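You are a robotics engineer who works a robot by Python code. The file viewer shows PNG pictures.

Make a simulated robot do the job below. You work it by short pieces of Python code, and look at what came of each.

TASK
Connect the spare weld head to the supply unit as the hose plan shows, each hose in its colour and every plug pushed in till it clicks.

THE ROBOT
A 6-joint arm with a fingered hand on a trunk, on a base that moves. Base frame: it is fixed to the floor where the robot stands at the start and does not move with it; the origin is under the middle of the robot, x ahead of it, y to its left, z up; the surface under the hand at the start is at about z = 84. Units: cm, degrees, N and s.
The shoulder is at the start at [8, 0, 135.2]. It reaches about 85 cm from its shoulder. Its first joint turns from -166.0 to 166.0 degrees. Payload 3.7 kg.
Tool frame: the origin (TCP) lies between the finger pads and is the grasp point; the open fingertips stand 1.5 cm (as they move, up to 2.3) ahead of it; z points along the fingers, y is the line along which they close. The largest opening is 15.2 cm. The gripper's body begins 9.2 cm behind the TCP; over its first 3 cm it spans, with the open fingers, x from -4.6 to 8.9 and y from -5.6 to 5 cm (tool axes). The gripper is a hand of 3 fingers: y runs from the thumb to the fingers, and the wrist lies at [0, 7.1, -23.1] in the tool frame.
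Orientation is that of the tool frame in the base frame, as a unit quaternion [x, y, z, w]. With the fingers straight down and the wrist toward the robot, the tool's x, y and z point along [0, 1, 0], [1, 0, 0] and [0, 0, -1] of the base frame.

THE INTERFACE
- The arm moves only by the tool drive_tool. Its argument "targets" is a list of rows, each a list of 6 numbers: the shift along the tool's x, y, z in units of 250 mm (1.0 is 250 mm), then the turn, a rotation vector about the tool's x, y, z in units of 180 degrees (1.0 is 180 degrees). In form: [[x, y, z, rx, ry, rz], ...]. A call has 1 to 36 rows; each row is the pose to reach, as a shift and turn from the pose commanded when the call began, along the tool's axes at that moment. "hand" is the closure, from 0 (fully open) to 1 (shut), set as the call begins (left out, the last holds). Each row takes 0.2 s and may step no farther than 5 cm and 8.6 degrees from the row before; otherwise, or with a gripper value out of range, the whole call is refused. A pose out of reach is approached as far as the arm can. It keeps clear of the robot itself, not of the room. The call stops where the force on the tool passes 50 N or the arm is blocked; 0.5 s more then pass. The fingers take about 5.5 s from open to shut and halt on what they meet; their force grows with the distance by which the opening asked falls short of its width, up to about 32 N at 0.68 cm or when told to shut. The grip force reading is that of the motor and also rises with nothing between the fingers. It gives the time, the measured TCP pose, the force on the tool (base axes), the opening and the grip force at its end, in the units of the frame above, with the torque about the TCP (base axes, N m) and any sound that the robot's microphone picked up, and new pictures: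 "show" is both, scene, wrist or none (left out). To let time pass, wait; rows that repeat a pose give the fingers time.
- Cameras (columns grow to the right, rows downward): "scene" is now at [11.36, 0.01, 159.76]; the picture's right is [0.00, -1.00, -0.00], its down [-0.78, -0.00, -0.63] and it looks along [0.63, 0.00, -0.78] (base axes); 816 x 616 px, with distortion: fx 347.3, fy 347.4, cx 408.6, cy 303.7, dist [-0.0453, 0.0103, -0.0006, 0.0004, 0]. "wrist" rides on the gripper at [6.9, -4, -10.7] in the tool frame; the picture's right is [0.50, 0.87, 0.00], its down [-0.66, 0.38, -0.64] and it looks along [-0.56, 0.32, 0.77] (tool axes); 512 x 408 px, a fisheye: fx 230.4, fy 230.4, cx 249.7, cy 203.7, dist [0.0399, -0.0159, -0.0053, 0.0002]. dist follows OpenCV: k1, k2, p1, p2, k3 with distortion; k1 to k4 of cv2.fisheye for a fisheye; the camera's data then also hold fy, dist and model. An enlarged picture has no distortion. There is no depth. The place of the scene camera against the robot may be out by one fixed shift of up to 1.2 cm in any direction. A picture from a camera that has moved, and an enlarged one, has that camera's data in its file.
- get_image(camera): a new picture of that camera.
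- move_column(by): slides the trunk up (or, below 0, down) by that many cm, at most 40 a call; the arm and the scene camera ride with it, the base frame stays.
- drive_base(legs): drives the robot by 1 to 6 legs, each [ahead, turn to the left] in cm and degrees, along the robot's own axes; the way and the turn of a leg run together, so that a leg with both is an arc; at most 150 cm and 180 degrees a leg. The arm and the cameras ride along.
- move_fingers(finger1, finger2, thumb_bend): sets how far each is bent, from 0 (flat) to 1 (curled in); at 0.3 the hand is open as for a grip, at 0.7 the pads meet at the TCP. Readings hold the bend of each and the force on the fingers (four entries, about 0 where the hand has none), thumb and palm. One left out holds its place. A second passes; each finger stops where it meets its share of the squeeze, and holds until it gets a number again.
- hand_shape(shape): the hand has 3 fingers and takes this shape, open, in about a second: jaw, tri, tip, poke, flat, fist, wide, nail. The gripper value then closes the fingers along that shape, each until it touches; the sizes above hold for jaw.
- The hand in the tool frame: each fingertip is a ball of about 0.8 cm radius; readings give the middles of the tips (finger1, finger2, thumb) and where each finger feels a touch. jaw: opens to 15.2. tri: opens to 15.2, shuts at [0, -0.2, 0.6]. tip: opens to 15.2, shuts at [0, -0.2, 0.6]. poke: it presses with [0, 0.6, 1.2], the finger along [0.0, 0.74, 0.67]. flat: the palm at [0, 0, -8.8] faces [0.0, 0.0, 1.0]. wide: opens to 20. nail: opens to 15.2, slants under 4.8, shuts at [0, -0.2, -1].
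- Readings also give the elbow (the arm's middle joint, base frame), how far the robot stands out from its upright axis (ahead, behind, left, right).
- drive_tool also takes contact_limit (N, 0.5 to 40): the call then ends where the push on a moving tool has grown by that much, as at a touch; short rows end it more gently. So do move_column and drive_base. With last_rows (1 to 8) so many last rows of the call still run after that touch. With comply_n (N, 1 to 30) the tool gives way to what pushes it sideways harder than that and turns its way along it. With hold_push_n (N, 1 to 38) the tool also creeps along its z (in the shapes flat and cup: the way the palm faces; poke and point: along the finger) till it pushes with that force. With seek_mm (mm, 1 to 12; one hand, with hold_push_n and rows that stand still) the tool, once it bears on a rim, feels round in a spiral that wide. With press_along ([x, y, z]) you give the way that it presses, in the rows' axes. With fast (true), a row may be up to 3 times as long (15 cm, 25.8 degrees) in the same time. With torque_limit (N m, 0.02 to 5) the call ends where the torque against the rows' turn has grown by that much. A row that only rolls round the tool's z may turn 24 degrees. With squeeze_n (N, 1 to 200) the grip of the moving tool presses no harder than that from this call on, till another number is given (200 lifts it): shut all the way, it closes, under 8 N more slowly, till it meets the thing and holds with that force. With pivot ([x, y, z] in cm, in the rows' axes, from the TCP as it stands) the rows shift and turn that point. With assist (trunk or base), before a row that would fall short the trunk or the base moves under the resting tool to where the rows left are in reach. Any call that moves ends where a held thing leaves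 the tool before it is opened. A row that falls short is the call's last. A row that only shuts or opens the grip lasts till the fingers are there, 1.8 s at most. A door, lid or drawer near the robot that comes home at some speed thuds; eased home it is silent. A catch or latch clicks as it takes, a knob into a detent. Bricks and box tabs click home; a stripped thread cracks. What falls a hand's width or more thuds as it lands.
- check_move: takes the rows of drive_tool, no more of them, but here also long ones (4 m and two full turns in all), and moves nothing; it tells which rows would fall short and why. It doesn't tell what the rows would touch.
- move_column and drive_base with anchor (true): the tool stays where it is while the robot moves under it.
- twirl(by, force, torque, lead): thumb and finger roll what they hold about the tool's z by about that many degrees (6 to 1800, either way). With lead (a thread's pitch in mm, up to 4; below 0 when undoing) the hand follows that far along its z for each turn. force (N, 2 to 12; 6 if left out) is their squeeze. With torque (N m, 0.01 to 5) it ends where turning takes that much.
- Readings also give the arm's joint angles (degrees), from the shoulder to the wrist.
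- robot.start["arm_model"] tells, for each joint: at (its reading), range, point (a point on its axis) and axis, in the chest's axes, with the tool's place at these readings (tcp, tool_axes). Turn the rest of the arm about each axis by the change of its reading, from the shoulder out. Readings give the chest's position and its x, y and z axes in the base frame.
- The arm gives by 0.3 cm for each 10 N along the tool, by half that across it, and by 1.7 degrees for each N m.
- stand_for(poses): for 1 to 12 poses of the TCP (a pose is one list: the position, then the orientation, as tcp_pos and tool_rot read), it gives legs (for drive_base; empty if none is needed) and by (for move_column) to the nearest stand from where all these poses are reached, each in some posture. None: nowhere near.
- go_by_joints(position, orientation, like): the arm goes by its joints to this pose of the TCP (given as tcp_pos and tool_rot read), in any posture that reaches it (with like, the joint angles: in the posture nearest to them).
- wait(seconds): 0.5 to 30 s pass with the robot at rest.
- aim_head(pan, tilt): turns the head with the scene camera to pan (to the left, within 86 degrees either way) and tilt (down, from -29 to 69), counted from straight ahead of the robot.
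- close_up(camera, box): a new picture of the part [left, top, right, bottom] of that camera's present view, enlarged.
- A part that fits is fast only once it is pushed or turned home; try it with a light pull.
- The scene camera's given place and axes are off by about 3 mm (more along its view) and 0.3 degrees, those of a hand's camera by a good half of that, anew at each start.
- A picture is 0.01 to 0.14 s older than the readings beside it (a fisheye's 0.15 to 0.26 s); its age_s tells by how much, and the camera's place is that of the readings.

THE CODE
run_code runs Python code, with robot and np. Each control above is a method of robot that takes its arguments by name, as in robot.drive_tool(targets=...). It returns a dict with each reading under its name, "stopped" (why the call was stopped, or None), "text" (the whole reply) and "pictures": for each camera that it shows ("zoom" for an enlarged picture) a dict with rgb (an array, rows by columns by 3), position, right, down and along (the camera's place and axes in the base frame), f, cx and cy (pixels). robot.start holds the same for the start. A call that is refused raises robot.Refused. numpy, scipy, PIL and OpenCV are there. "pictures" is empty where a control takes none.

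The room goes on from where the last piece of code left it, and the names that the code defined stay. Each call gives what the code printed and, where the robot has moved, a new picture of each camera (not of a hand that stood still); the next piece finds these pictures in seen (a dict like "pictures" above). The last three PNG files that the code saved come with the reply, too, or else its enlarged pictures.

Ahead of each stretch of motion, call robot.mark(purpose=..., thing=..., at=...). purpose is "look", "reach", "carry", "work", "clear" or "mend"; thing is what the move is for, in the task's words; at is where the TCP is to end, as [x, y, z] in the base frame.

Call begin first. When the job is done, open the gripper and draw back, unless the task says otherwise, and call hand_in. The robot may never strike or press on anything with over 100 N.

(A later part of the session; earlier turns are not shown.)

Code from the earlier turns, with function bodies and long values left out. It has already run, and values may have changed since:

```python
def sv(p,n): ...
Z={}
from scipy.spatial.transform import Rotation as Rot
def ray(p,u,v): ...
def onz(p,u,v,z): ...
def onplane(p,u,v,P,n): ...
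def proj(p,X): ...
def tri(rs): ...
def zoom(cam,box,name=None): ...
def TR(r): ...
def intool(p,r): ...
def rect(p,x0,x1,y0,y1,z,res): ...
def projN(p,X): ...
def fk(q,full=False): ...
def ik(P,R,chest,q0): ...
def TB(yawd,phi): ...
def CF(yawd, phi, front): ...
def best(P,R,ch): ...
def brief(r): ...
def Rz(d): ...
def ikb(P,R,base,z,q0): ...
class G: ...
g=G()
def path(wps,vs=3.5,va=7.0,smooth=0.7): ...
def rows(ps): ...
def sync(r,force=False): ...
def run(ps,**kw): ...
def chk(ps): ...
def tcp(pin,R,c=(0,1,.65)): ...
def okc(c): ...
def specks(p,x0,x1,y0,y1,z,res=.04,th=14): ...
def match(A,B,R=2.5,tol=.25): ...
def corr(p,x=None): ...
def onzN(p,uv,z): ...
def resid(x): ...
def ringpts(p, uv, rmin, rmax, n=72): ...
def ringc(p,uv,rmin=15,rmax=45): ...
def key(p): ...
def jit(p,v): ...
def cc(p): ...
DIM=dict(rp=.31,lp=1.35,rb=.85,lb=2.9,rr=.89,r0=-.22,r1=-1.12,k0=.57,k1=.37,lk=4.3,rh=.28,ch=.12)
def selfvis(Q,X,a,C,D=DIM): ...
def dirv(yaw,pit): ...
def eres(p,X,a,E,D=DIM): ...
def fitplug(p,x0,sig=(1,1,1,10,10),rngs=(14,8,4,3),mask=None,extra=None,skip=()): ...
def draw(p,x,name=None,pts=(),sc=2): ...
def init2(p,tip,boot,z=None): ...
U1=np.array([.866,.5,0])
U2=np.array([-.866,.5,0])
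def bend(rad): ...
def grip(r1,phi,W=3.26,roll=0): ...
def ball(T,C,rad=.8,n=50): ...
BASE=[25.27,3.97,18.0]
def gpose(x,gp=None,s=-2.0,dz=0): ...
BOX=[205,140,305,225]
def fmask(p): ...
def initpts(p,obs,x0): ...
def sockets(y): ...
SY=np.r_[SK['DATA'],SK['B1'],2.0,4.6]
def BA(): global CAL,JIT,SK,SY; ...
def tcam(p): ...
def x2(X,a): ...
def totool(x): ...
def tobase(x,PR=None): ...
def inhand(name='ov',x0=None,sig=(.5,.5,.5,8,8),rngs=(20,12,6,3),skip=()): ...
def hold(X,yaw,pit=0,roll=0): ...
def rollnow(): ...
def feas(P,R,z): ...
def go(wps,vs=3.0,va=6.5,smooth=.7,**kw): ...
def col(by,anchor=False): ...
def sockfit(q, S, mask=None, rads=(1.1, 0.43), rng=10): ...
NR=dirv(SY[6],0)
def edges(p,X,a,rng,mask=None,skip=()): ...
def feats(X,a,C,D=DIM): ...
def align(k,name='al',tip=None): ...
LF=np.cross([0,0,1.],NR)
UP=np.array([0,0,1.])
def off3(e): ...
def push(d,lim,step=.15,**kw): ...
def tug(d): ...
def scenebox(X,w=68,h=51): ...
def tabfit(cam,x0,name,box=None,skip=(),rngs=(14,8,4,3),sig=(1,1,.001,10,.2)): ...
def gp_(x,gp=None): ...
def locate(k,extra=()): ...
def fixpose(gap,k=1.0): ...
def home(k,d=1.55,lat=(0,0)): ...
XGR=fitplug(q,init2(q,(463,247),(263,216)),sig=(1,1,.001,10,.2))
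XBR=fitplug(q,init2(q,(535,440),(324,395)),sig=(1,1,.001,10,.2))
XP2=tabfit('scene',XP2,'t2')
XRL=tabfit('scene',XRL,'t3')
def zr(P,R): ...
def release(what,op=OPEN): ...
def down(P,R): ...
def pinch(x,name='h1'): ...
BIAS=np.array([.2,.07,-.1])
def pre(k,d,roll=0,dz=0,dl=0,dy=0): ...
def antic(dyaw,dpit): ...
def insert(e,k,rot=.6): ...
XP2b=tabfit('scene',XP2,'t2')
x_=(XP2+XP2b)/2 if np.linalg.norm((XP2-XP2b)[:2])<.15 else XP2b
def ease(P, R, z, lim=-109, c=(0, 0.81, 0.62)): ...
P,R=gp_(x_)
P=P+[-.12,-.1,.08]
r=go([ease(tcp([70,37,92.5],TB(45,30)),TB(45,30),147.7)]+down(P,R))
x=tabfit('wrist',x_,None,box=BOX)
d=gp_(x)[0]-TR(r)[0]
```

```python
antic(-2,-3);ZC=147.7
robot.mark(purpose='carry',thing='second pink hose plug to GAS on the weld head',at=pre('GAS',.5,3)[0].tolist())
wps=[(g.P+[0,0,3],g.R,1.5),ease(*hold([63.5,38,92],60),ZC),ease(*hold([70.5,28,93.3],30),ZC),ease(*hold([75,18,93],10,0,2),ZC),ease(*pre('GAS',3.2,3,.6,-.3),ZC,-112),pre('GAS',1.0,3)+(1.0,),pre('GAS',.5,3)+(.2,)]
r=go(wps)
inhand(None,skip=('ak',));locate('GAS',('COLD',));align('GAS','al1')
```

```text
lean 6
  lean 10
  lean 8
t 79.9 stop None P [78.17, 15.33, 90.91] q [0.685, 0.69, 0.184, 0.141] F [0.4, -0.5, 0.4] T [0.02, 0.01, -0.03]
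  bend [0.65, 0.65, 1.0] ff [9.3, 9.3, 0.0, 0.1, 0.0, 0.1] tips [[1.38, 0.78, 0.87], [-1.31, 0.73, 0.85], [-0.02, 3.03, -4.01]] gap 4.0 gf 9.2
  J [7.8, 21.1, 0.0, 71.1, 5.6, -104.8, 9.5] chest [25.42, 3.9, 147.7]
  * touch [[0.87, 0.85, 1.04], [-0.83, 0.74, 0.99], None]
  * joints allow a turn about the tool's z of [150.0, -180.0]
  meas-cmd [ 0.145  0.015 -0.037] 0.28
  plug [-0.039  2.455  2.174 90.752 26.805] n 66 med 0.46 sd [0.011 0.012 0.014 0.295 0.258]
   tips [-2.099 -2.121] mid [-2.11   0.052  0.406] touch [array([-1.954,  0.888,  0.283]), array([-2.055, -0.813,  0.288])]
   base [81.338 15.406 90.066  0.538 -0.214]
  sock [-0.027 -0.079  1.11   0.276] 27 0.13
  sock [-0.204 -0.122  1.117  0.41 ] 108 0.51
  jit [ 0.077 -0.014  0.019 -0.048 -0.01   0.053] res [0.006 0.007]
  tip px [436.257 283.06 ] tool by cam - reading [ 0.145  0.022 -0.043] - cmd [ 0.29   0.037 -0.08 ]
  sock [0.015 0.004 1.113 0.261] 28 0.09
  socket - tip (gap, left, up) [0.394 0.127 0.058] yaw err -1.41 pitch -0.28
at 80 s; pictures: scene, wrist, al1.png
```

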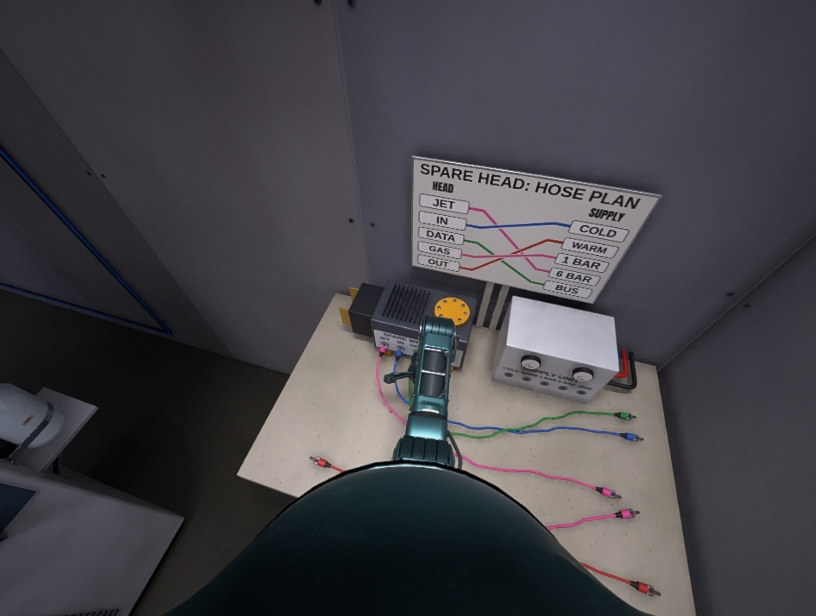

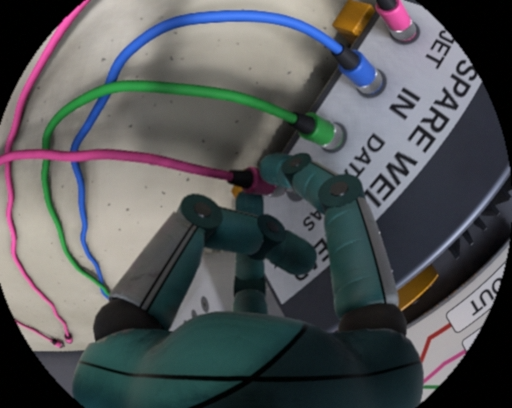

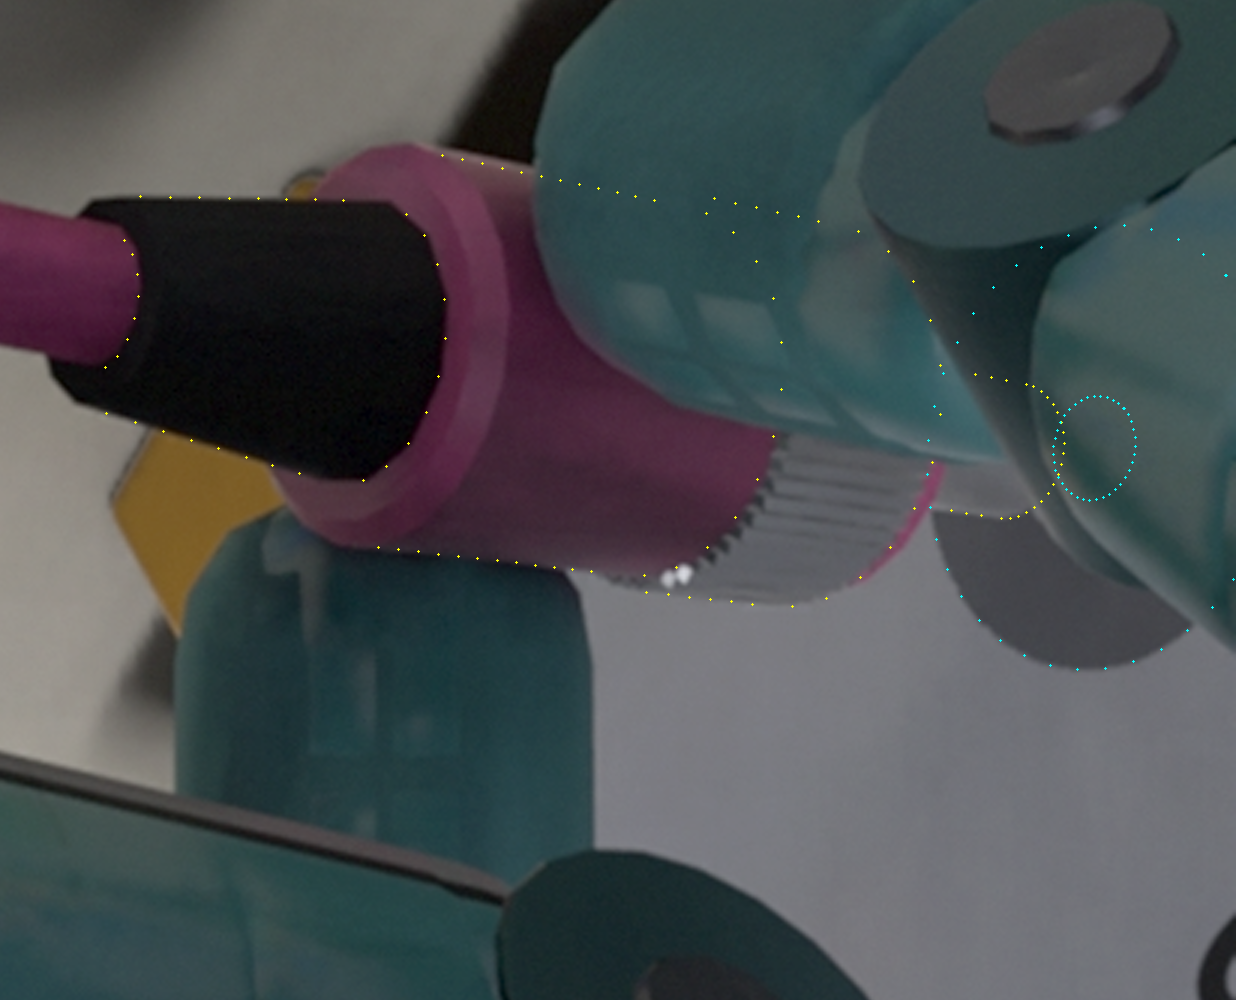

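```python
robot.mark(purpose='work',thing='second pink hose plug into GAS',at=(g.P+1.8*NR).tolist())
ok=insert([.39,.125,.08],'GAS')
```

```text
t 82.0 stop None P [79.16, 15.35, 90.98] q [0.682, 0.694, 0.185, 0.139] F [-5.5, -0.6, 0.8] T [-0.01, 0.0, 0.03]
  bend [0.65, 0.65, 1.0] ff [10.6, 10.5, 0.0, 0.0, 0.1, 0.0] tips [[1.38, 0.78, 0.87], [-1.31, 0.73, 0.85], [-0.02, 3.03, -4.01]] gap 4.0 gf 10.6
  J [8.1, 23.3, 0.0, 67.6, 5.4, -103.9, 8.5] chest [25.41, 3.88, 147.82]
  * touch [[0.84, 0.73, 1.02], [-0.75, 0.74, 1.01], None]
  * joints allow a turn about the tool's z of [150.0, -180.0]
  meas-cmd [-0.049 -0.064 -0.034] 0.2
  depth 0.6
  plug [-0.027  2.401  2.163 90.368 27.215] n 56 med 0.49 sd [0.016 0.017 0.019 0.493 0.354]
   tips [-2.04  -2.079] mid [-2.06   0.052  0.406] touch [array([-2.013,  0.856,  0.25 ]), array([-2.   , -0.734,  0.268])]
   base [82.272 15.472 90.118  1.515 -0.681]
  tip px [433.736 280.637] tool by cam - reading [ 0.244  0.207 -0.057] - cmd [ 0.195  0.143 -0.09 ]
  sock [0.255 0.119 1.113 0.433] 32 0.3
  socket - tip (gap, left, up) [-0.646  0.134  0.153] yaw err -0.47 pitch -0.84
NOT IN
at 82 s; pictures: scene, wrist, al2.png
```

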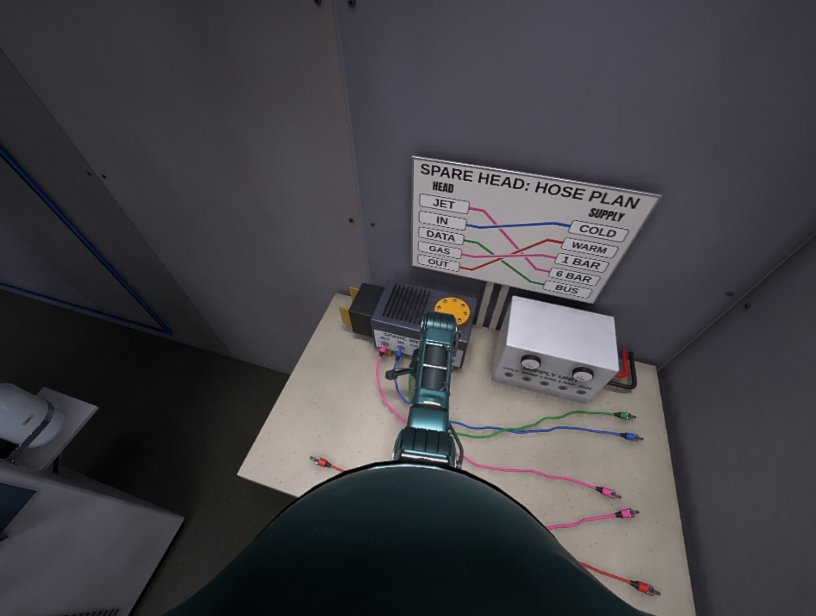

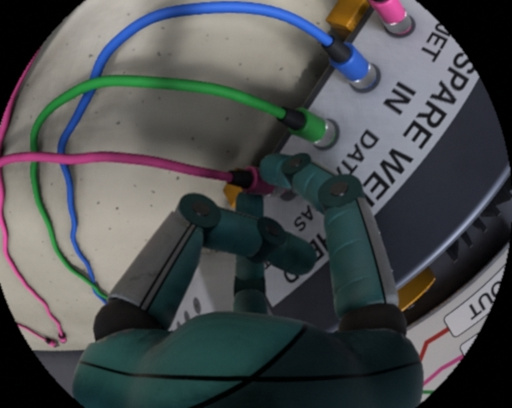

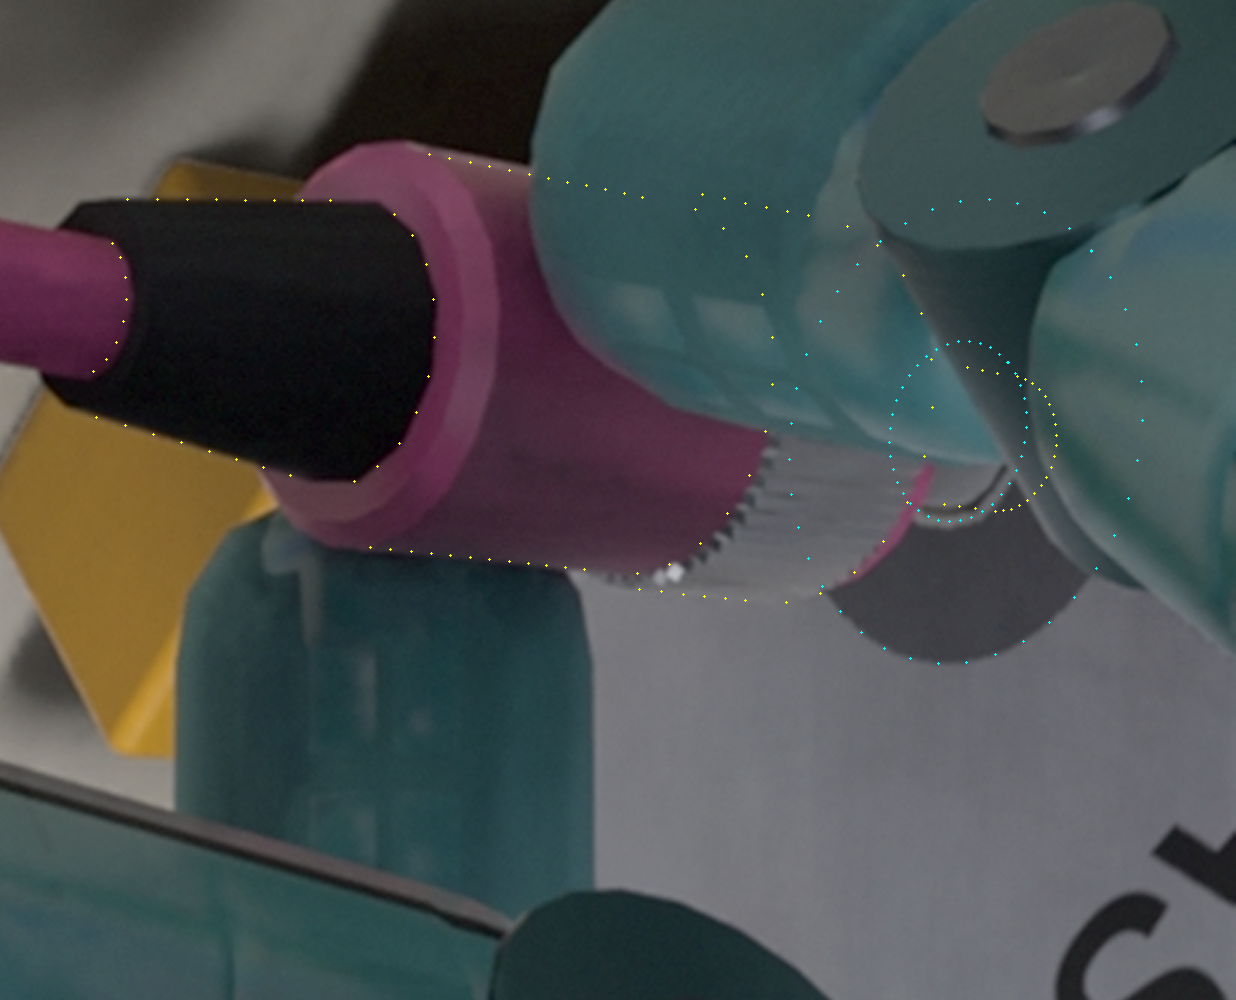

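```python
def seated(k,name='al2'):
    inhand(None,rngs=(14,8,5,3),skip=('ak','tip','pin'));e=align(k,name);d=-(e[0]+((e[1]+e[2])/2+.025)/.57);print('  pin depth by picture',round(d,2));return d,e
def insert(e,k,rot=.6):
    g.e=np.array(e,float);b=TR(g.r)[0]-g.P
    d0=min(e[0],.3)-.05;Pa,Ra=fixpose(d0,rot)
    ps=path([(Pa,Ra,.2)])
    ps+=[(Pa+NR*d,Ra) for d in np.r_[.08,np.linspace(.2,d0+.8,5)]]
    r=run(ps,contact_limit=7.5)
    dep=(TR(r)[0]-b-Pa)@NR-d0;print('  depth',round(dep,2))
    if r['stopped']: g.R=Ra;g.P=Pa+NR*(dep+d0)
    d,e2=seated(k)
    if dep<.35 or d<.28 or abs(e2[1]-e2[2])>.12: print('NOT IN');return False
    ok=home(k,1.6);seated(k);return ok
ok=home('GAS',1.6);seated('GAS')
XRLb=tabfit('scene',XRL,'t3')
```

```text
t 84.1 stop None P [80.13, 15.48, 90.83] q [0.683, 0.695, 0.182, 0.135] F [-13.4, -0.1, 0.2] T [-0.01, 0.04, 0.01]
  bend [0.65, 0.66, 1.0] ff [13.3, 13.9, 0.1, 0.0, 0.1, 0.1] tips [[1.38, 0.78, 0.87], [-1.33, 0.81, 0.81], [-0.02, 3.03, -4.01]] gap 3.95 gf 13.8
  J [8.2, 26.2, 0.0, 62.5, 5.3, -102.2, 8.2] chest [25.12, 3.83, 147.78]
  * touch [[0.86, 0.71, 0.99], [-0.79, 0.63, 1.04], None]
  * joints allow a turn about the tool's z of [150.0, -180.0]
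  * heard snap
  meas-cmd [-0.678  0.012 -0.184] 0.77
  went 1.6 of 1.6
t 85.5 stop None P [79.95, 15.43, 90.98] q [0.682, 0.693, 0.187, 0.142] F [3.3, 0.0, -0.9] T [-0.01, -0.01, 0.03]
  bend [0.65, 0.65, 1.0] ff [7.9, 8.5, 0.1, 0.0, 0.1, 0.0] tips [[1.38, 0.78, 0.87], [-1.31, 0.83, 0.91], [-0.02, 3.03, -4.01]] gap 3.99 gf 8.3
  J [8.1, 24.3, 0.0, 66.0, 5.3, -102.9, 8.4] chest [25.56, 4.09, 147.77]
  * mean force [3.3, -0.09, -0.86]
  * touch [[0.87, 0.71, 0.98], [-0.79, 0.7, 0.93], None]
  * joints allow a turn about the tool's z of [150.0, -180.0]
  meas-cmd [ 0.412  0.005 -0.034] 0.3
  plug [-0.028  2.431  2.207 90.428 27.137] n 58 med 0.38 sd [0.013 0.015 0.015 0.375 0.344]
   tips [-2.088 -2.007] mid [-2.048  0.05   0.43 ] touch [array([-2.097,  0.885,  0.304]), array([-2.117, -0.775,  0.35 ])]
   base [83.115 15.548 90.115  1.347 -0.197]
  tip px [435.098 279.85 ] tool by cam - reading [ 0.156  0.016 -0.043] - cmd [ 0.569  0.021 -0.076]
  sock [0.011 0.003 1.11  0.44 ] 21 0.14
  socket - tip (gap, left, up) [-1.397  0.029  0.017] yaw err -0.58 pitch -0.37
  pin depth by picture 1.31
  plug [50.083 35.252 84.9   88.572 -0.001] n 117 med 0.23 sd [0.004 0.005 0.001 0.106 0.176]
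at 85 s; pictures: scene, wrist, al2.png, t3.png
```

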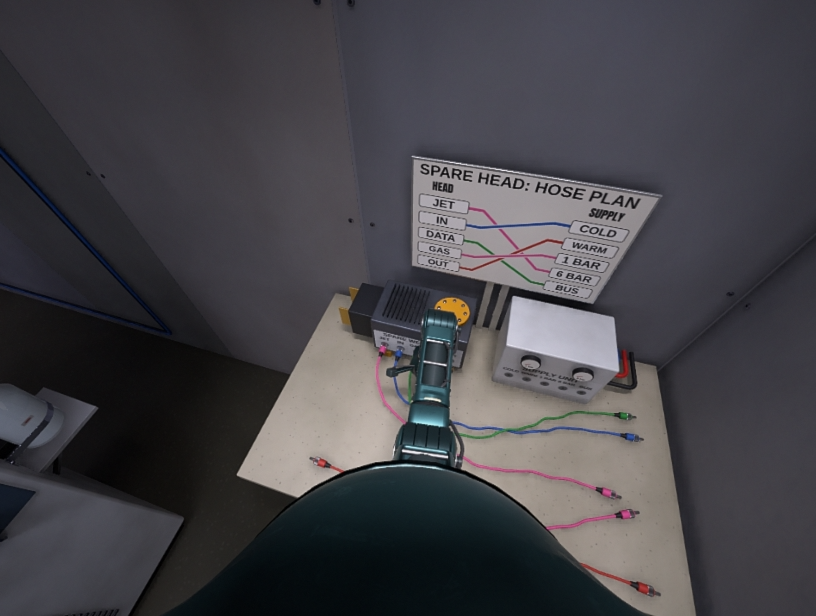

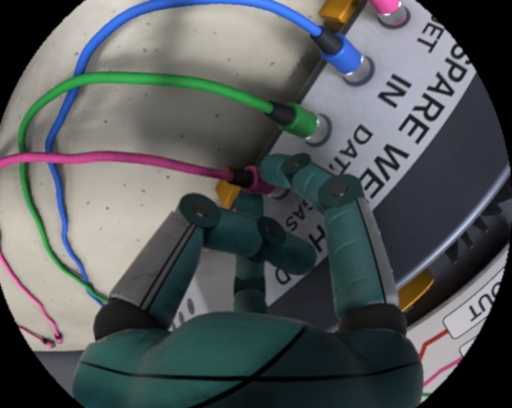

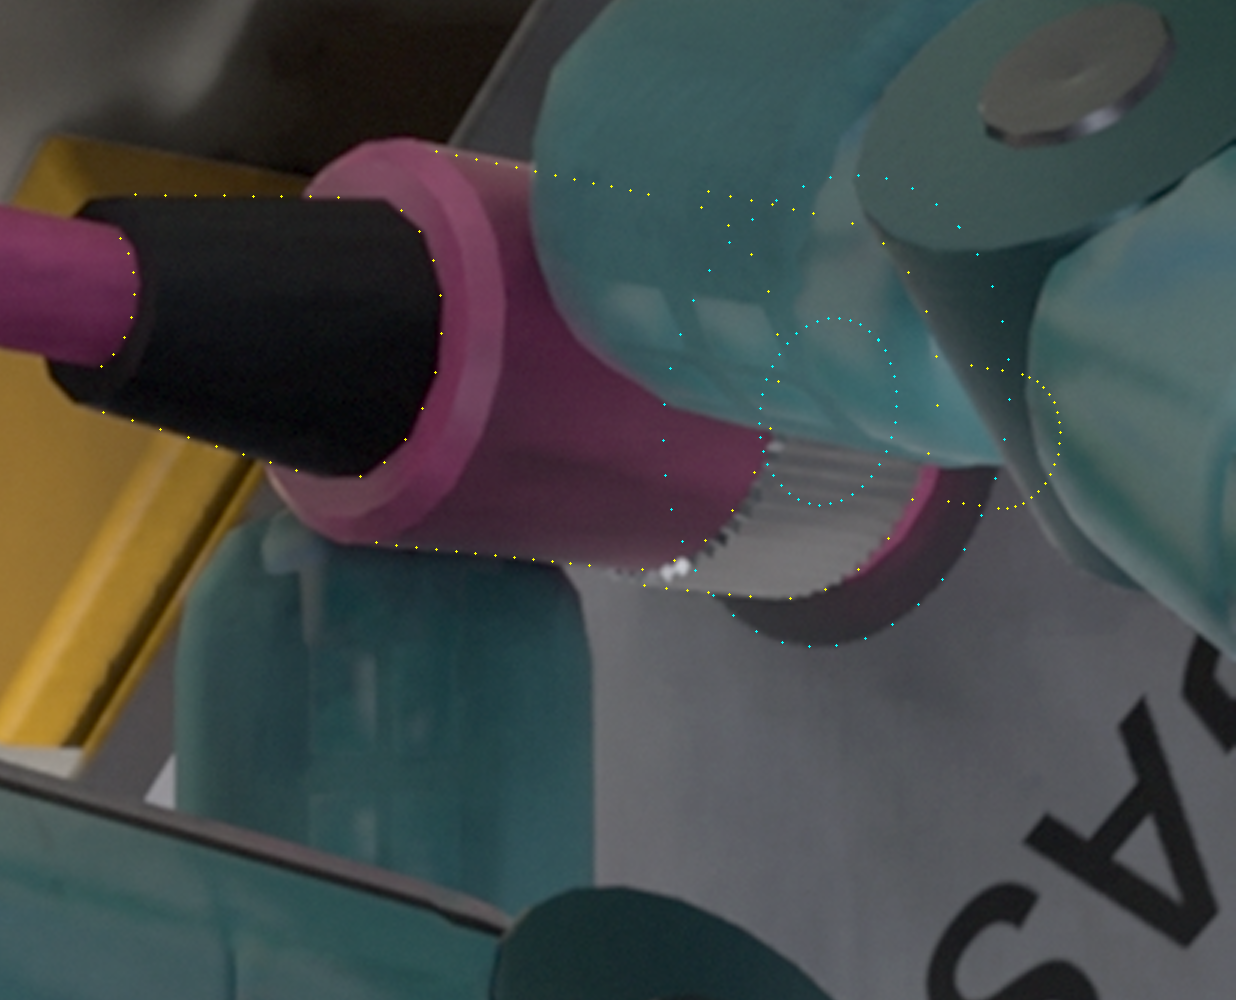

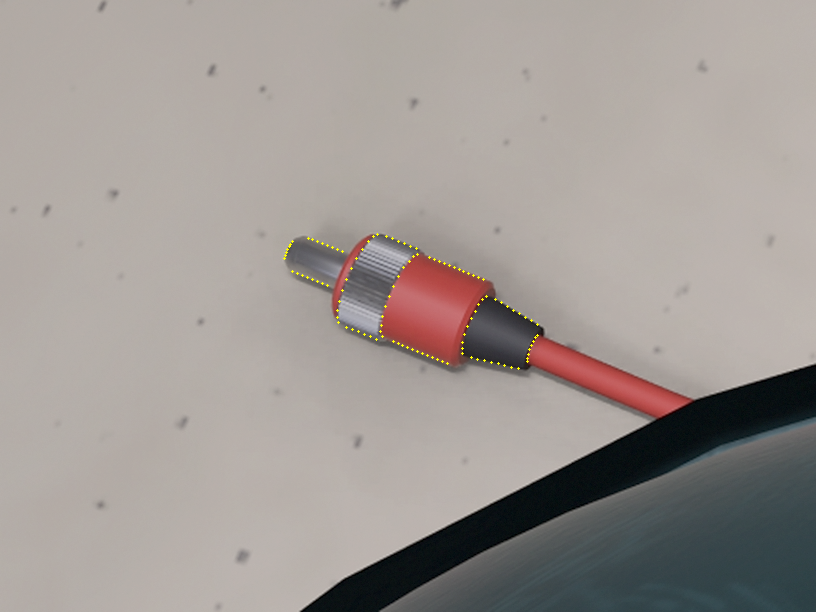

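```python
x_=(XRL+XRLb)/2;P,R=gp_(x_);P=P+[-.12,-.1,-.02]
wps=[(g.P+[-.3,0,2.8],g.R,1.5),ease(tcp([74,22,94],TB(20,31)),TB(20,31),ZC),ease(tcp([62,29,92],TB(55,30)),TB(55,30),ZC)]+down(P,R)
c=chk(path(wps,3.3,6.5))
if okc(c):
    release('second pink hose plug in GAS')
    robot.mark(purpose='reach',thing='red hose, left plug',at=P.tolist())
    r=go(wps,vs=3.3)
    x=tabfit('wrist',x_,None,box=BOX);d=gp_(x)[0]-TR(r)[0];print(d)
    if abs(d[0])<.3 and abs(d[1])<.5 and max(r['finger forces'])<4: pinch(x_)
```

```text
lean 4
  lean 2
23 rows; every row is in reach
fingertips at the last pose, as now bent (base frame): [[48.6, 33.3, 84.9], [51.3, 33.2, 84.9], [50.0, 32.8, 90.2]]
t 86.7 stop None P [79.8, 15.56, 90.94] q [0.683, 0.693, 0.185, 0.14] F [0.2, -0.3, 0.2] T [0.02, 0.04, 0.04]
  bend [0.62, 0.62, 1.0] ff [0.1, 0.0, 0.0, 0.0, 0.0, 0.0] tips [[2.05, 1.25, 0.65], [-1.94, 1.32, 0.77], [-0.02, 3.03, -4.01]] gap 3.87 gf 0.1
  J [8.1, 24.2, 0.0, 66.2, 5.4, -103.1, 8.5] chest [25.42, 4.02, 147.73]
  * mean force [0.73, 0.32, -0.23]
  meas-cmd [ 0.262  0.135 -0.074] 0.26
t 91.7 stop None P [50.02, 32.08, 85.25] q [0.011, 0.968, 0.25, 0.002] F [-1.1, -0.5, -0.5] T [-0.03, 0.04, -0.02]
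  bend [0.62, 0.62, 1.0] ff [0.0, 0.1, 0.0, 0.0, 0.1, 0.0] tips [[2.05, 1.25, 0.65], [-1.94, 1.32, 0.77], [-0.02, 3.03, -4.01]] gap 3.82 gf 0.0
  J [-32.6, -4.8, 0.0, 92.6, -6.7, -96.5, -38.4] chest [25.45, 4.03, 147.73]
  * joints allow a turn about the tool's z of [220.0, -110.0]
  meas-cmd [ 0.144  0.034 -0.05 ] 0.2
  plug [50.098 35.274 84.9   87.845 -0.564] n 94 med 0.27 sd [0.005 0.006 0.001 0.099 0.099]
[-0.039  0.087  0.07 ]
t 92.7 stop None P [49.97, 32.03, 85.53] q [0.012, 0.968, 0.252, 0.002] F [-0.3, -1.3, 5.4] T [0.06, 0.0, 0.04]
  bend [0.65, 0.65, 1.0] ff [10.2, 9.9, 0.1, 0.0, 0.0, 0.0] tips [[1.37, 0.79, 0.81], [-1.43, 0.8, 0.97], [-0.02, 3.03, -4.01]] gap 4.0 gf 10.2
  J [-32.5, -4.8, 0.0, 93.0, -6.7, -96.7, -38.5] chest [25.42, 3.97, 147.74]
  * mean force [-0.08, -0.52, 2.08]
  * touch [[0.9, 0.84, 0.85], [-0.88, 0.86, 0.88], None]
  meas-cmd [ 0.094 -0.016  0.23 ] 0.23
  plug [-0.117  2.582  2.21  91.208 29.124] n 62 med 0.29 sd [0.01  0.011 0.014 0.263 0.208]
   tips [-2.274 -2.136] mid [-2.205  0.049  0.283] touch [array([-2.202,  0.98 ,  0.33 ]), array([-2.137, -0.799,  0.332])]
   base [50.166 35.358 84.859 87.556  0.051]
at 93 s; pictures: scene, wrist, h1.png
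```

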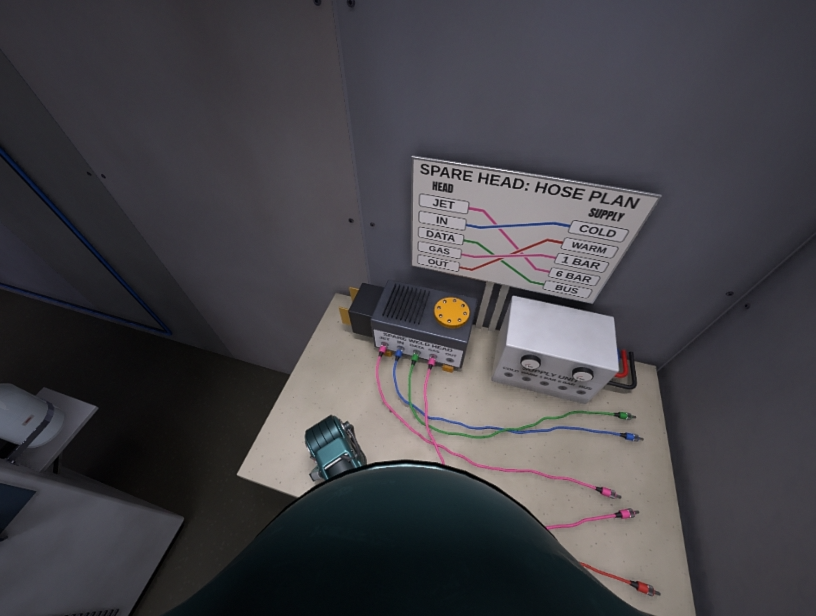

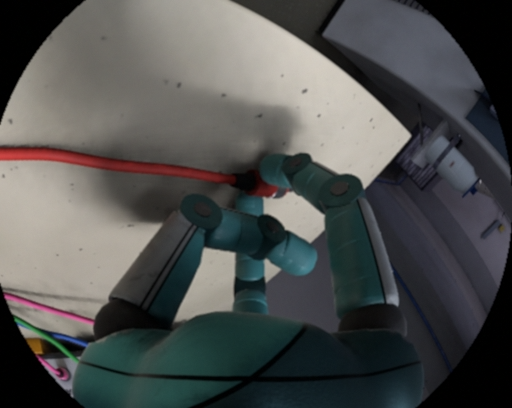

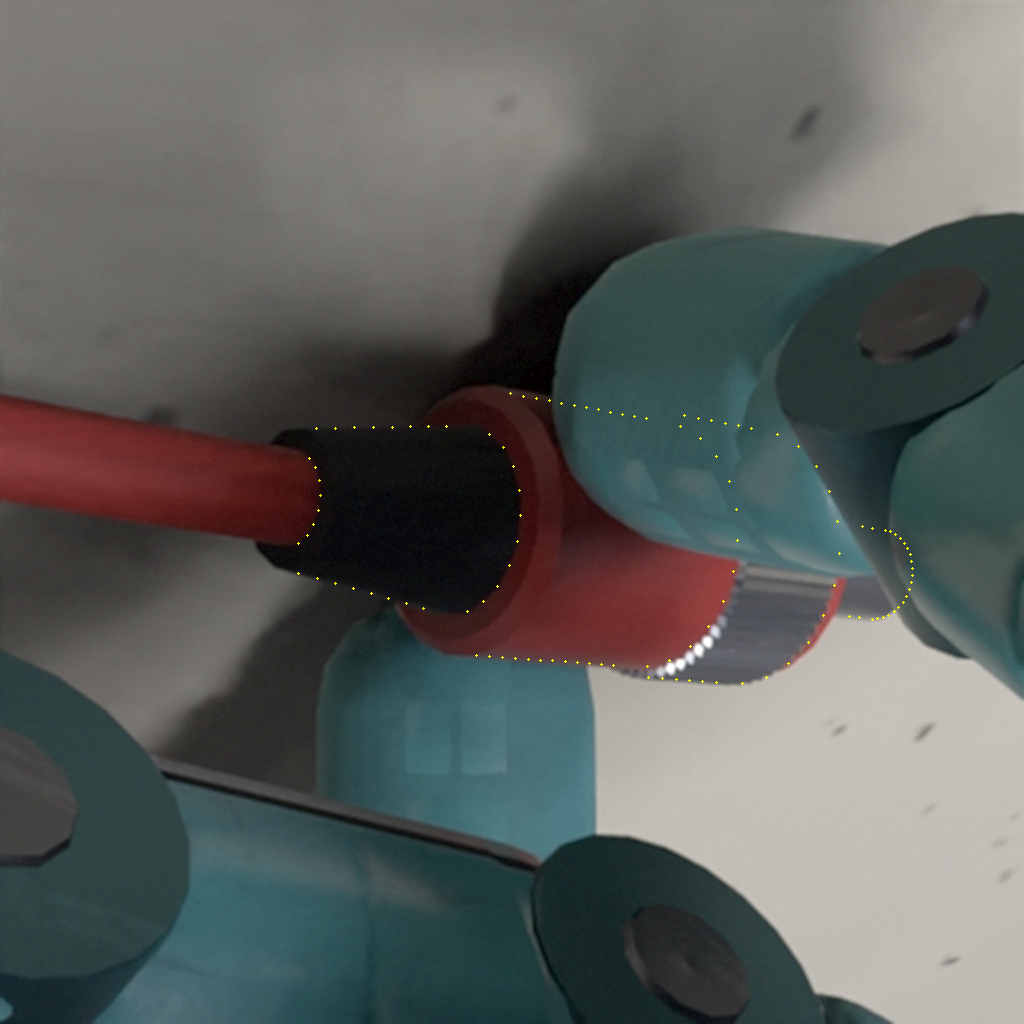

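```python
antic(-.5,-2.7)
robot.mark(purpose='carry',thing='red hose plug to OUT on the weld head',at=pre('OUT',.5,3)[0].tolist())
wps=[(g.P+[0,0,3],g.R,1.5),ease(*hold([61,32,91.5],62),ZC),ease(*hold([71,24,93.3],35),ZC),ease(*hold([76,13.5,93],12,0,2),ZC),ease(*pre('OUT',3.2,3,.6,-.3),ZC,-112),pre('OUT',1.0,3)+(1.0,),pre('OUT',.5,3)+(.2,)]
r=go(wps)
inhand(None,skip=('ak',));locate('OUT',('COLD',));align('OUT','al1')
```

```text
lean 6
  lean 10
  lean 8
t 97.5 stop None P [78.11, 10.72, 90.7] q [0.676, 0.7, 0.18, 0.142] F [-0.3, 0.2, -0.3] T [0.02, 0.02, 0.01]
  bend [0.65, 0.65, 1.0] ff [9.6, 9.5, 0.0, 0.0, 0.1, 0.0] tips [[1.37, 0.79, 0.81], [-1.43, 0.8, 0.97], [-0.02, 3.03, -4.01]] gap 4.06 gf 9.6
  J [13.7, 20.2, 0.0, 72.4, 3.1, -106.1, 1.9] chest [25.45, 4.02, 147.73]
  * touch [[0.77, 0.78, 0.88], [-0.79, 0.81, 0.85], None]
  * joints allow a turn about the tool's z of [160.0, -170.0]
  meas-cmd [ 0.08  -0.041 -0.207] 0.14
  plug [-0.107  2.618  2.177 90.81  25.893] n 57 med 0.35 sd [0.012 0.013 0.014 0.318 0.316]
   tips [-2.26  -2.145] mid [-2.203  0.051  0.361] touch [array([-2.231,  0.851,  0.359]), array([-2.197, -0.709,  0.409])]
   base [81.423 10.799 89.91   1.847  0.471]
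  sock [-0.033 -0.207  1.112  0.329] 21 0.2
  sock [-0.336 -0.208  1.129  0.436] 120 0.62
  jit [ 0.245 -0.077  0.037  0.006 -0.016  0.02 ] res [0.005 0.005]
  tip px [442.948 291.593] tool by cam - reading [0.21  0.027 0.044] - cmd [ 0.29  -0.014 -0.163]
  sock [ 0.009 -0.009  1.103  0.332] 22 0.18
  socket - tip (gap, left, up) [0.399 0.1   0.092] yaw err -0.11 pitch 0.51
at 98 s; pictures: scene, wrist, al1.png
```

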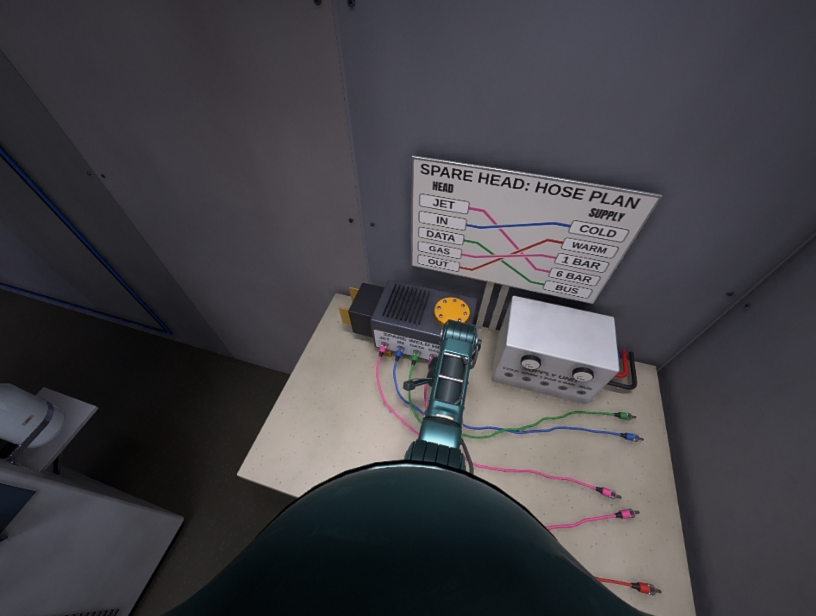

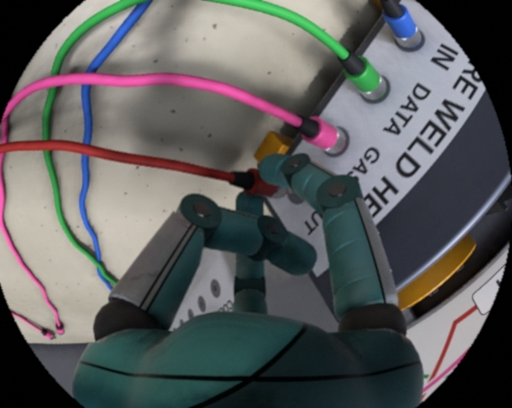

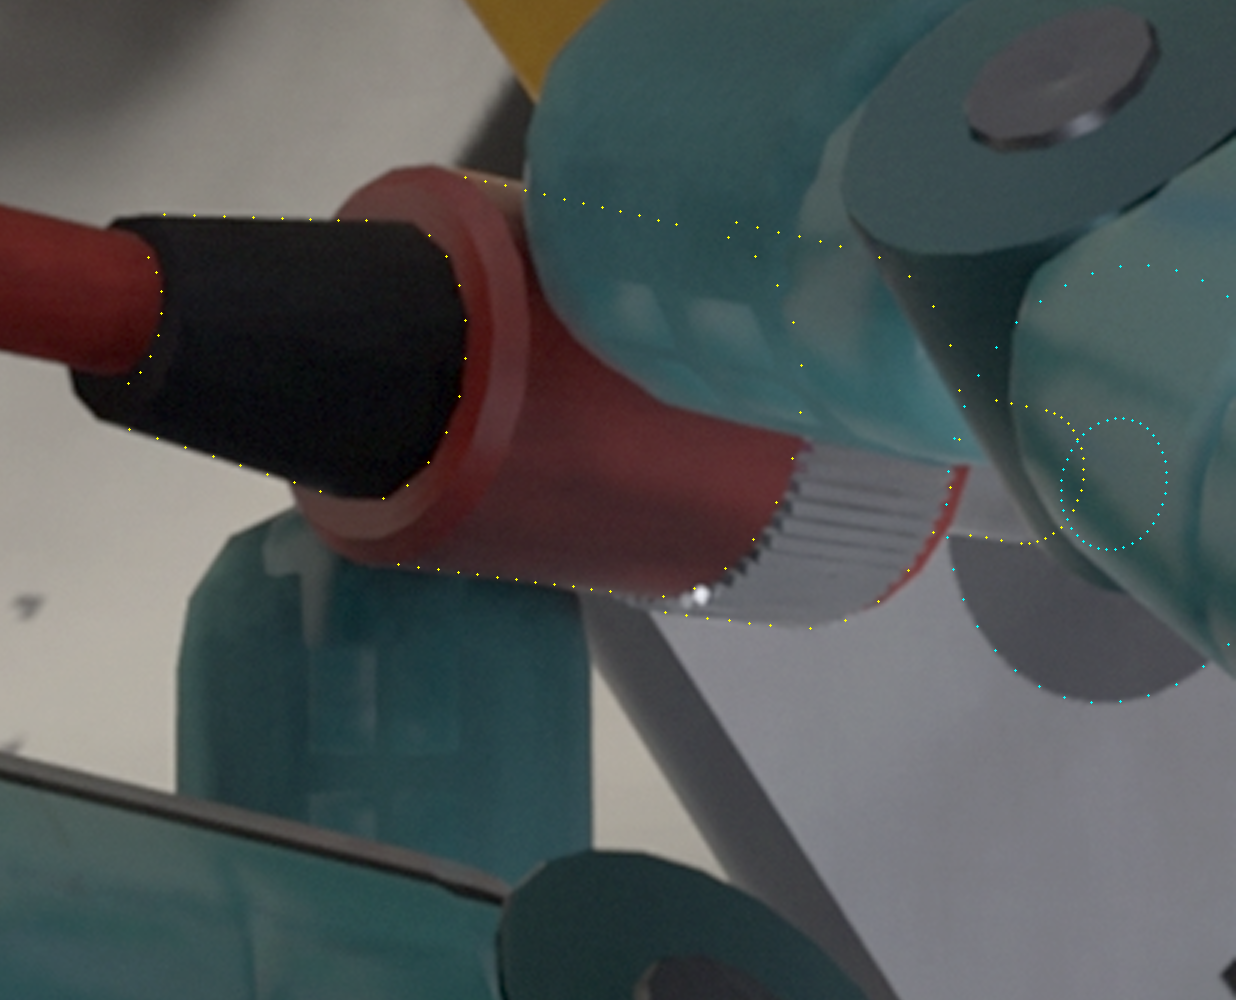

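```python
robot.mark(purpose='work',thing='red hose plug into OUT',at=(g.P+1.8*NR).tolist())
ok=insert([.42,.085,.11],'OUT')
```

```text
t 99.7 stop None P [79.16, 10.89, 90.86] q [0.677, 0.701, 0.175, 0.139] F [-4.5, -0.5, 0.3] T [-0.02, 0.03, -0.04]
  bend [0.65, 0.65, 1.0] ff [10.6, 11.2, 0.0, 0.1, 0.0, 0.0] tips [[1.37, 0.79, 0.81], [-1.43, 0.8, 0.97], [-0.02, 3.03, -4.01]] gap 4.06 gf 11.4
  J [13.6, 22.9, 0.0, 68.4, 3.0, -105.5, 2.0] chest [25.28, 3.95, 147.76]
  * touch [[0.73, 0.76, 0.92], [-0.81, 0.87, 0.79], None]
  * joints allow a turn about the tool's z of [160.0, -170.0]
  meas-cmd [-0.091  0.008 -0.182] 0.51
  depth 0.63
  plug [-0.125  2.572  2.192 91.445 26.636] n 53 med 0.3 sd [0.014 0.013 0.018 0.403 0.297]
   tips [-2.245 -2.102] mid [-2.173  0.05   0.366] touch [array([-2.208,  0.809,  0.315]), array([-2.134, -0.728,  0.498])]
   base [82.429 10.947 89.997  1.294 -0.97 ]
  tip px [438.488 290.477] tool by cam - reading [-0.017  0.034  0.072] - cmd [-0.108  0.042 -0.11 ]
  sock [ 0.031 -0.031  1.125  0.428] 31 0.3
  socket - tip (gap, left, up) [-0.384  0.008 -0.007] yaw err -0.69 pitch -1.01
  pin depth by picture 0.34
t 101.7 stop None P [80.18, 10.96, 90.76] q [0.678, 0.701, 0.175, 0.135] F [-11.3, 0.1, 0.8] T [0.01, 0.03, -0.01]
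  bend [0.65, 0.65, 1.0] ff [13.5, 14.5, 0.0, 0.0, 0.0, 0.0] tips [[1.37, 0.79, 0.81], [-1.43, 0.8, 0.97], [-0.02, 3.03, -4.01]] gap 4.04 gf 14.2
  J [13.8, 25.6, 0.0, 63.5, 3.1, -103.7, 1.7] chest [25.15, 3.92, 147.59]
  * touch [[0.75, 0.78, 0.99], [-0.79, 0.87, 0.97], None]
  * joints allow a turn about the tool's z of [160.0, -170.0]
  * heard snap
  meas-cmd [-0.67   0.024 -0.282] 0.75
  went 1.6 of 1.6
t 103.0 stop None P [80.06, 10.95, 90.87] q [0.677, 0.7, 0.18, 0.14] F [2.2, -1.3, -0.9] T [-0.03, 0.01, 0.01]
  bend [0.65, 0.65, 1.0] ff [8.5, 10.2, 0.0, 0.0, 0.0, 0.1] tips [[1.37, 0.79, 0.81], [-1.43, 0.8, 0.97], [-0.02, 3.03, -4.01]] gap 4.04 gf 9.2
  J [13.8, 24.0, 0.0, 66.5, 3.1, -104.2, 1.8] chest [25.47, 3.91, 147.83]
  * mean force [1.1, -1.23, -1.33]
  * touch [[0.8, 0.82, 0.96], [-0.82, 0.85, 0.89], None]
  * joints allow a turn about the tool's z of [160.0, -170.0]
  meas-cmd [ 0.344  0.052 -0.172] 0.12
  plug [-0.116  2.577  2.181 91.122 26.31 ] n 49 med 0.27 sd [0.012 0.013 0.015 0.318 0.29 ]
   tips [-2.235 -2.106] mid [-2.171  0.051  0.367] touch [array([-2.132,  0.882,  0.308]), array([-2.108, -0.737,  0.398])]
   base [83.336 11.019 90.048  1.55  -0.136]
  tip px [439.663 290.805] tool by cam - reading [ 0.016 -0.02  -0.038] - cmd [ 0.36   0.033 -0.21 ]
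  sock [-0.01  -0.114  1.118  0.415] 22 0.12
  socket - tip (gap, left, up) [-1.326 -0.022 -0.055] yaw err -0.46 pitch -0.11
  pin depth by picture 1.35
at 103 s; pictures: scene, wrist, al2.png
```

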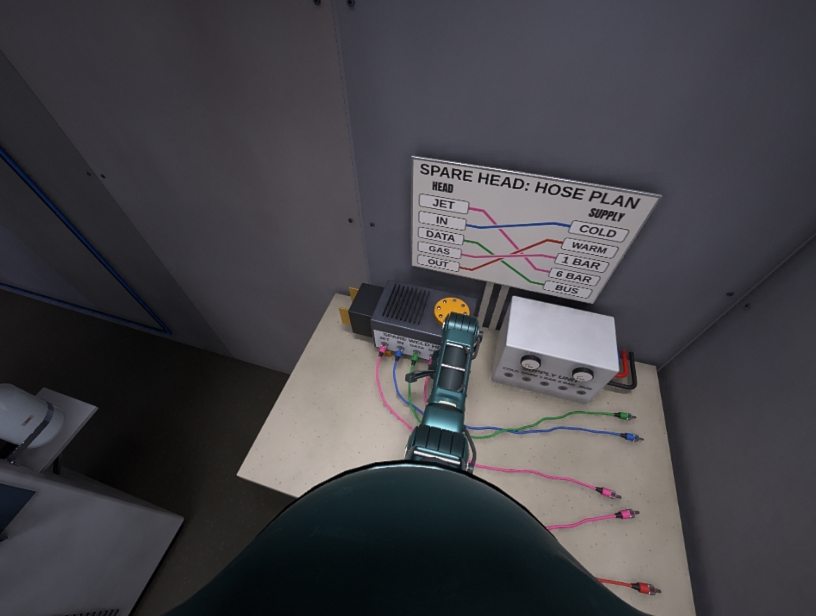

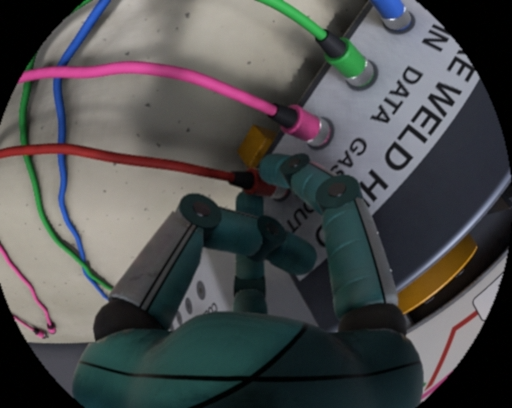

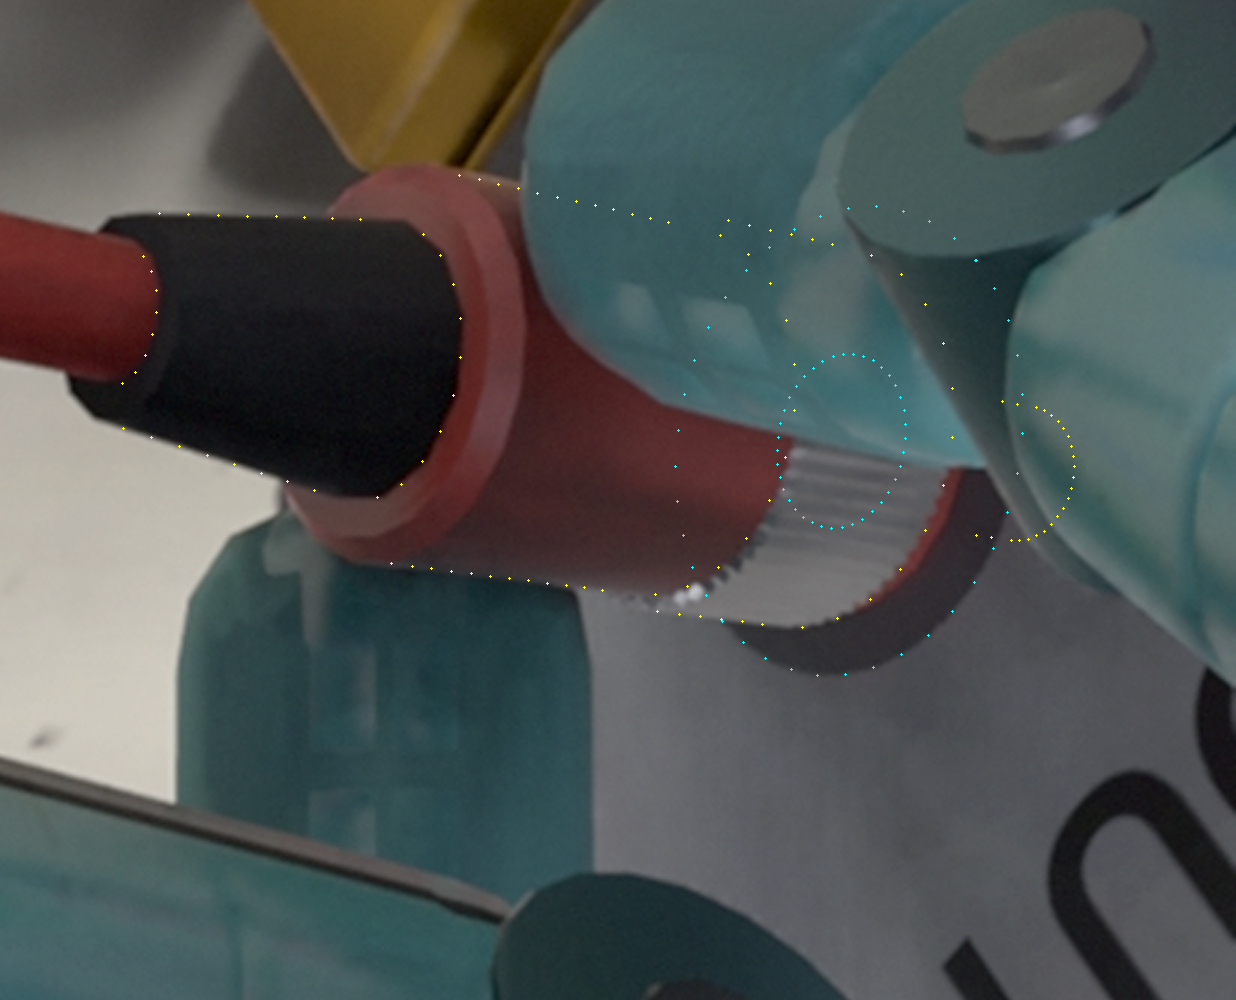

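```python
XBR=tabfit('scene',XBR,'t1');XGR=tabfit('scene',XGR,None)
zoom('scene',[560,470,690,610],'pr3')
COR=onplane(cc(Z['sup']),614,235,SK['B1'],NR);CORL=onplane(cc(Z['sup']),92,245,SK['B1'],NR);print(COR,CORL)
GA=[onplane(cc(Z['sup']),*uv,SK['B1']-1.6*NR,NR) for uv in ((228,316),(470,312))];print(GA)
def spheres(r1,r2):
    S=[]
    for rr,U in((r1,U1),(r2,U2)):
        S+=[(rr*U+[0,0,.7],1.0),((rr+1.9)*U+[0,0,-1],1.1),((3.9+.6*rr)*U+[0,0,-4.3],1.3),(3.7*U+[0,0,-9.5],1.7)]
    S+=[(np.array([0,-2.6,-4.2]),1.3),(np.array([0,-3.7,-9.5]),1.7),(np.array([0,-3.7,-12]),1.7),(np.array([0,0,-11]),4.8),(np.array([0,0,-14]),4.8),(np.array([0,2.6,-17.7]),4.5),(np.array([0,7.1,-23.1]),6),(np.array([7.7,-4.35,-11.65]),2.2),(np.array([5.5,-3.1,-14]),1.8)]
    return S
def clear(P,R,r1=2.35,r2=2.35):
    o=[]
    for c,rad in spheres(r1,r2):
        d=P+R@c-COR;v=np.array([d@NR,d@LF,d[2]]);lo=np.array([0,0,-19]);hi=np.array([16,25.3,0])
        o.append(np.linalg.norm(v-np.clip(v,lo,hi))-rad)
    return np.round(o,1)
for r1_,ro,dy,ph in ((1.62,0,0,29),(2.2,0,0,29),(2.2,4,5,29),(2.2,4,8,27),(2.0,4,8,27),(1.62,4,8,26)):
    gp=grip(r1_,ph,W=2.806,roll=ro);x_=XBR+[0,0,0,dy,0];P,R=gp_(x_,gp);print(r1_,round(gp['r2'],2),ro,dy,ph,clear(P,R,r1_+.7,gp['r2']+.7))
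for hd in (18,-25,-35):
    BASE[2]=hd;print(hd,zr(*gp_(XBR+[0,0,0,5,0],grip(2.2,29,W=2.806,roll=4))),[(k,zr(*pre(k,1))) for k in ('COLD','B1','BUS')])
BASE[2]=18
```

```text
plug [ 79.136 -38.85   84.9   -85.106   0.056] n 115 med 0.24 sd [0.006 0.005 0.001 0.132 0.149]
  plug [ 84.511 -37.45   84.9   -81.088   0.003] n 113 med 0.27 sd [0.006 0.005 0.001 0.144 0.148]
[ 84.672 -26.278 102.97 ] [ 83.817  -1.109 103.   ]
[array([82.443, -7.763, 99.815]), array([ 82.846, -19.631,  99.748])]
1.62 1.62 0 0 29 [10.3  9.6  8.1  5.2 12.4 13.4 13.2  9.8  6.8  5.   4.9  2.7  2.1  2.6  3.7 -2.2 -0.7]
2.2 0.96 0 0 29 [10.1  9.1  7.4  4.9 12.4 13.5 13.4 10.3  7.9  6.5  6.4  3.4  2.8  2.7  3.2 -1.4  0.9]
2.2 0.96 4 5 29 [10.   8.9  7.2  5.5 12.7 13.9 14.1 11.5  8.7  7.9  8.1  4.7  4.5  4.7  4.8  0.4  2.8]
2.2 0.96 4 8 27 [10.   8.8  7.2  5.9 12.8 14.1 14.4 12.   9.1  8.5  8.7  5.3  5.1  5.3  5.5  1.1  3.5]
2.0 1.21 4 8 27 [10.1  9.   7.5  5.9 12.8 14.1 14.4 11.8  8.7  8.   8.1  5.   4.9  5.2  5.8  0.4  2.9]
1.62 1.62 4 8 26 [10.2  9.4  8.   6.1 12.8 14.1 14.3 11.5  7.9  7.   7.2  4.6  4.5  5.2  6.4 -0.9  1.8]
18 (120, 127) [('COLD', (144, 148)), ('B1', (141, 148)), ('BUS', (136, 146))]
-25 (126, 135) [('COLD', (145, 148)), ('B1', (143, 148)), ('BUS', (139, 148))]
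-35 (126, 135) [('COLD', (144, 148)), ('B1', (143, 148)), ('BUS', (139, 148))]
at 103 s; pictures: t1.png, pr3.png
```

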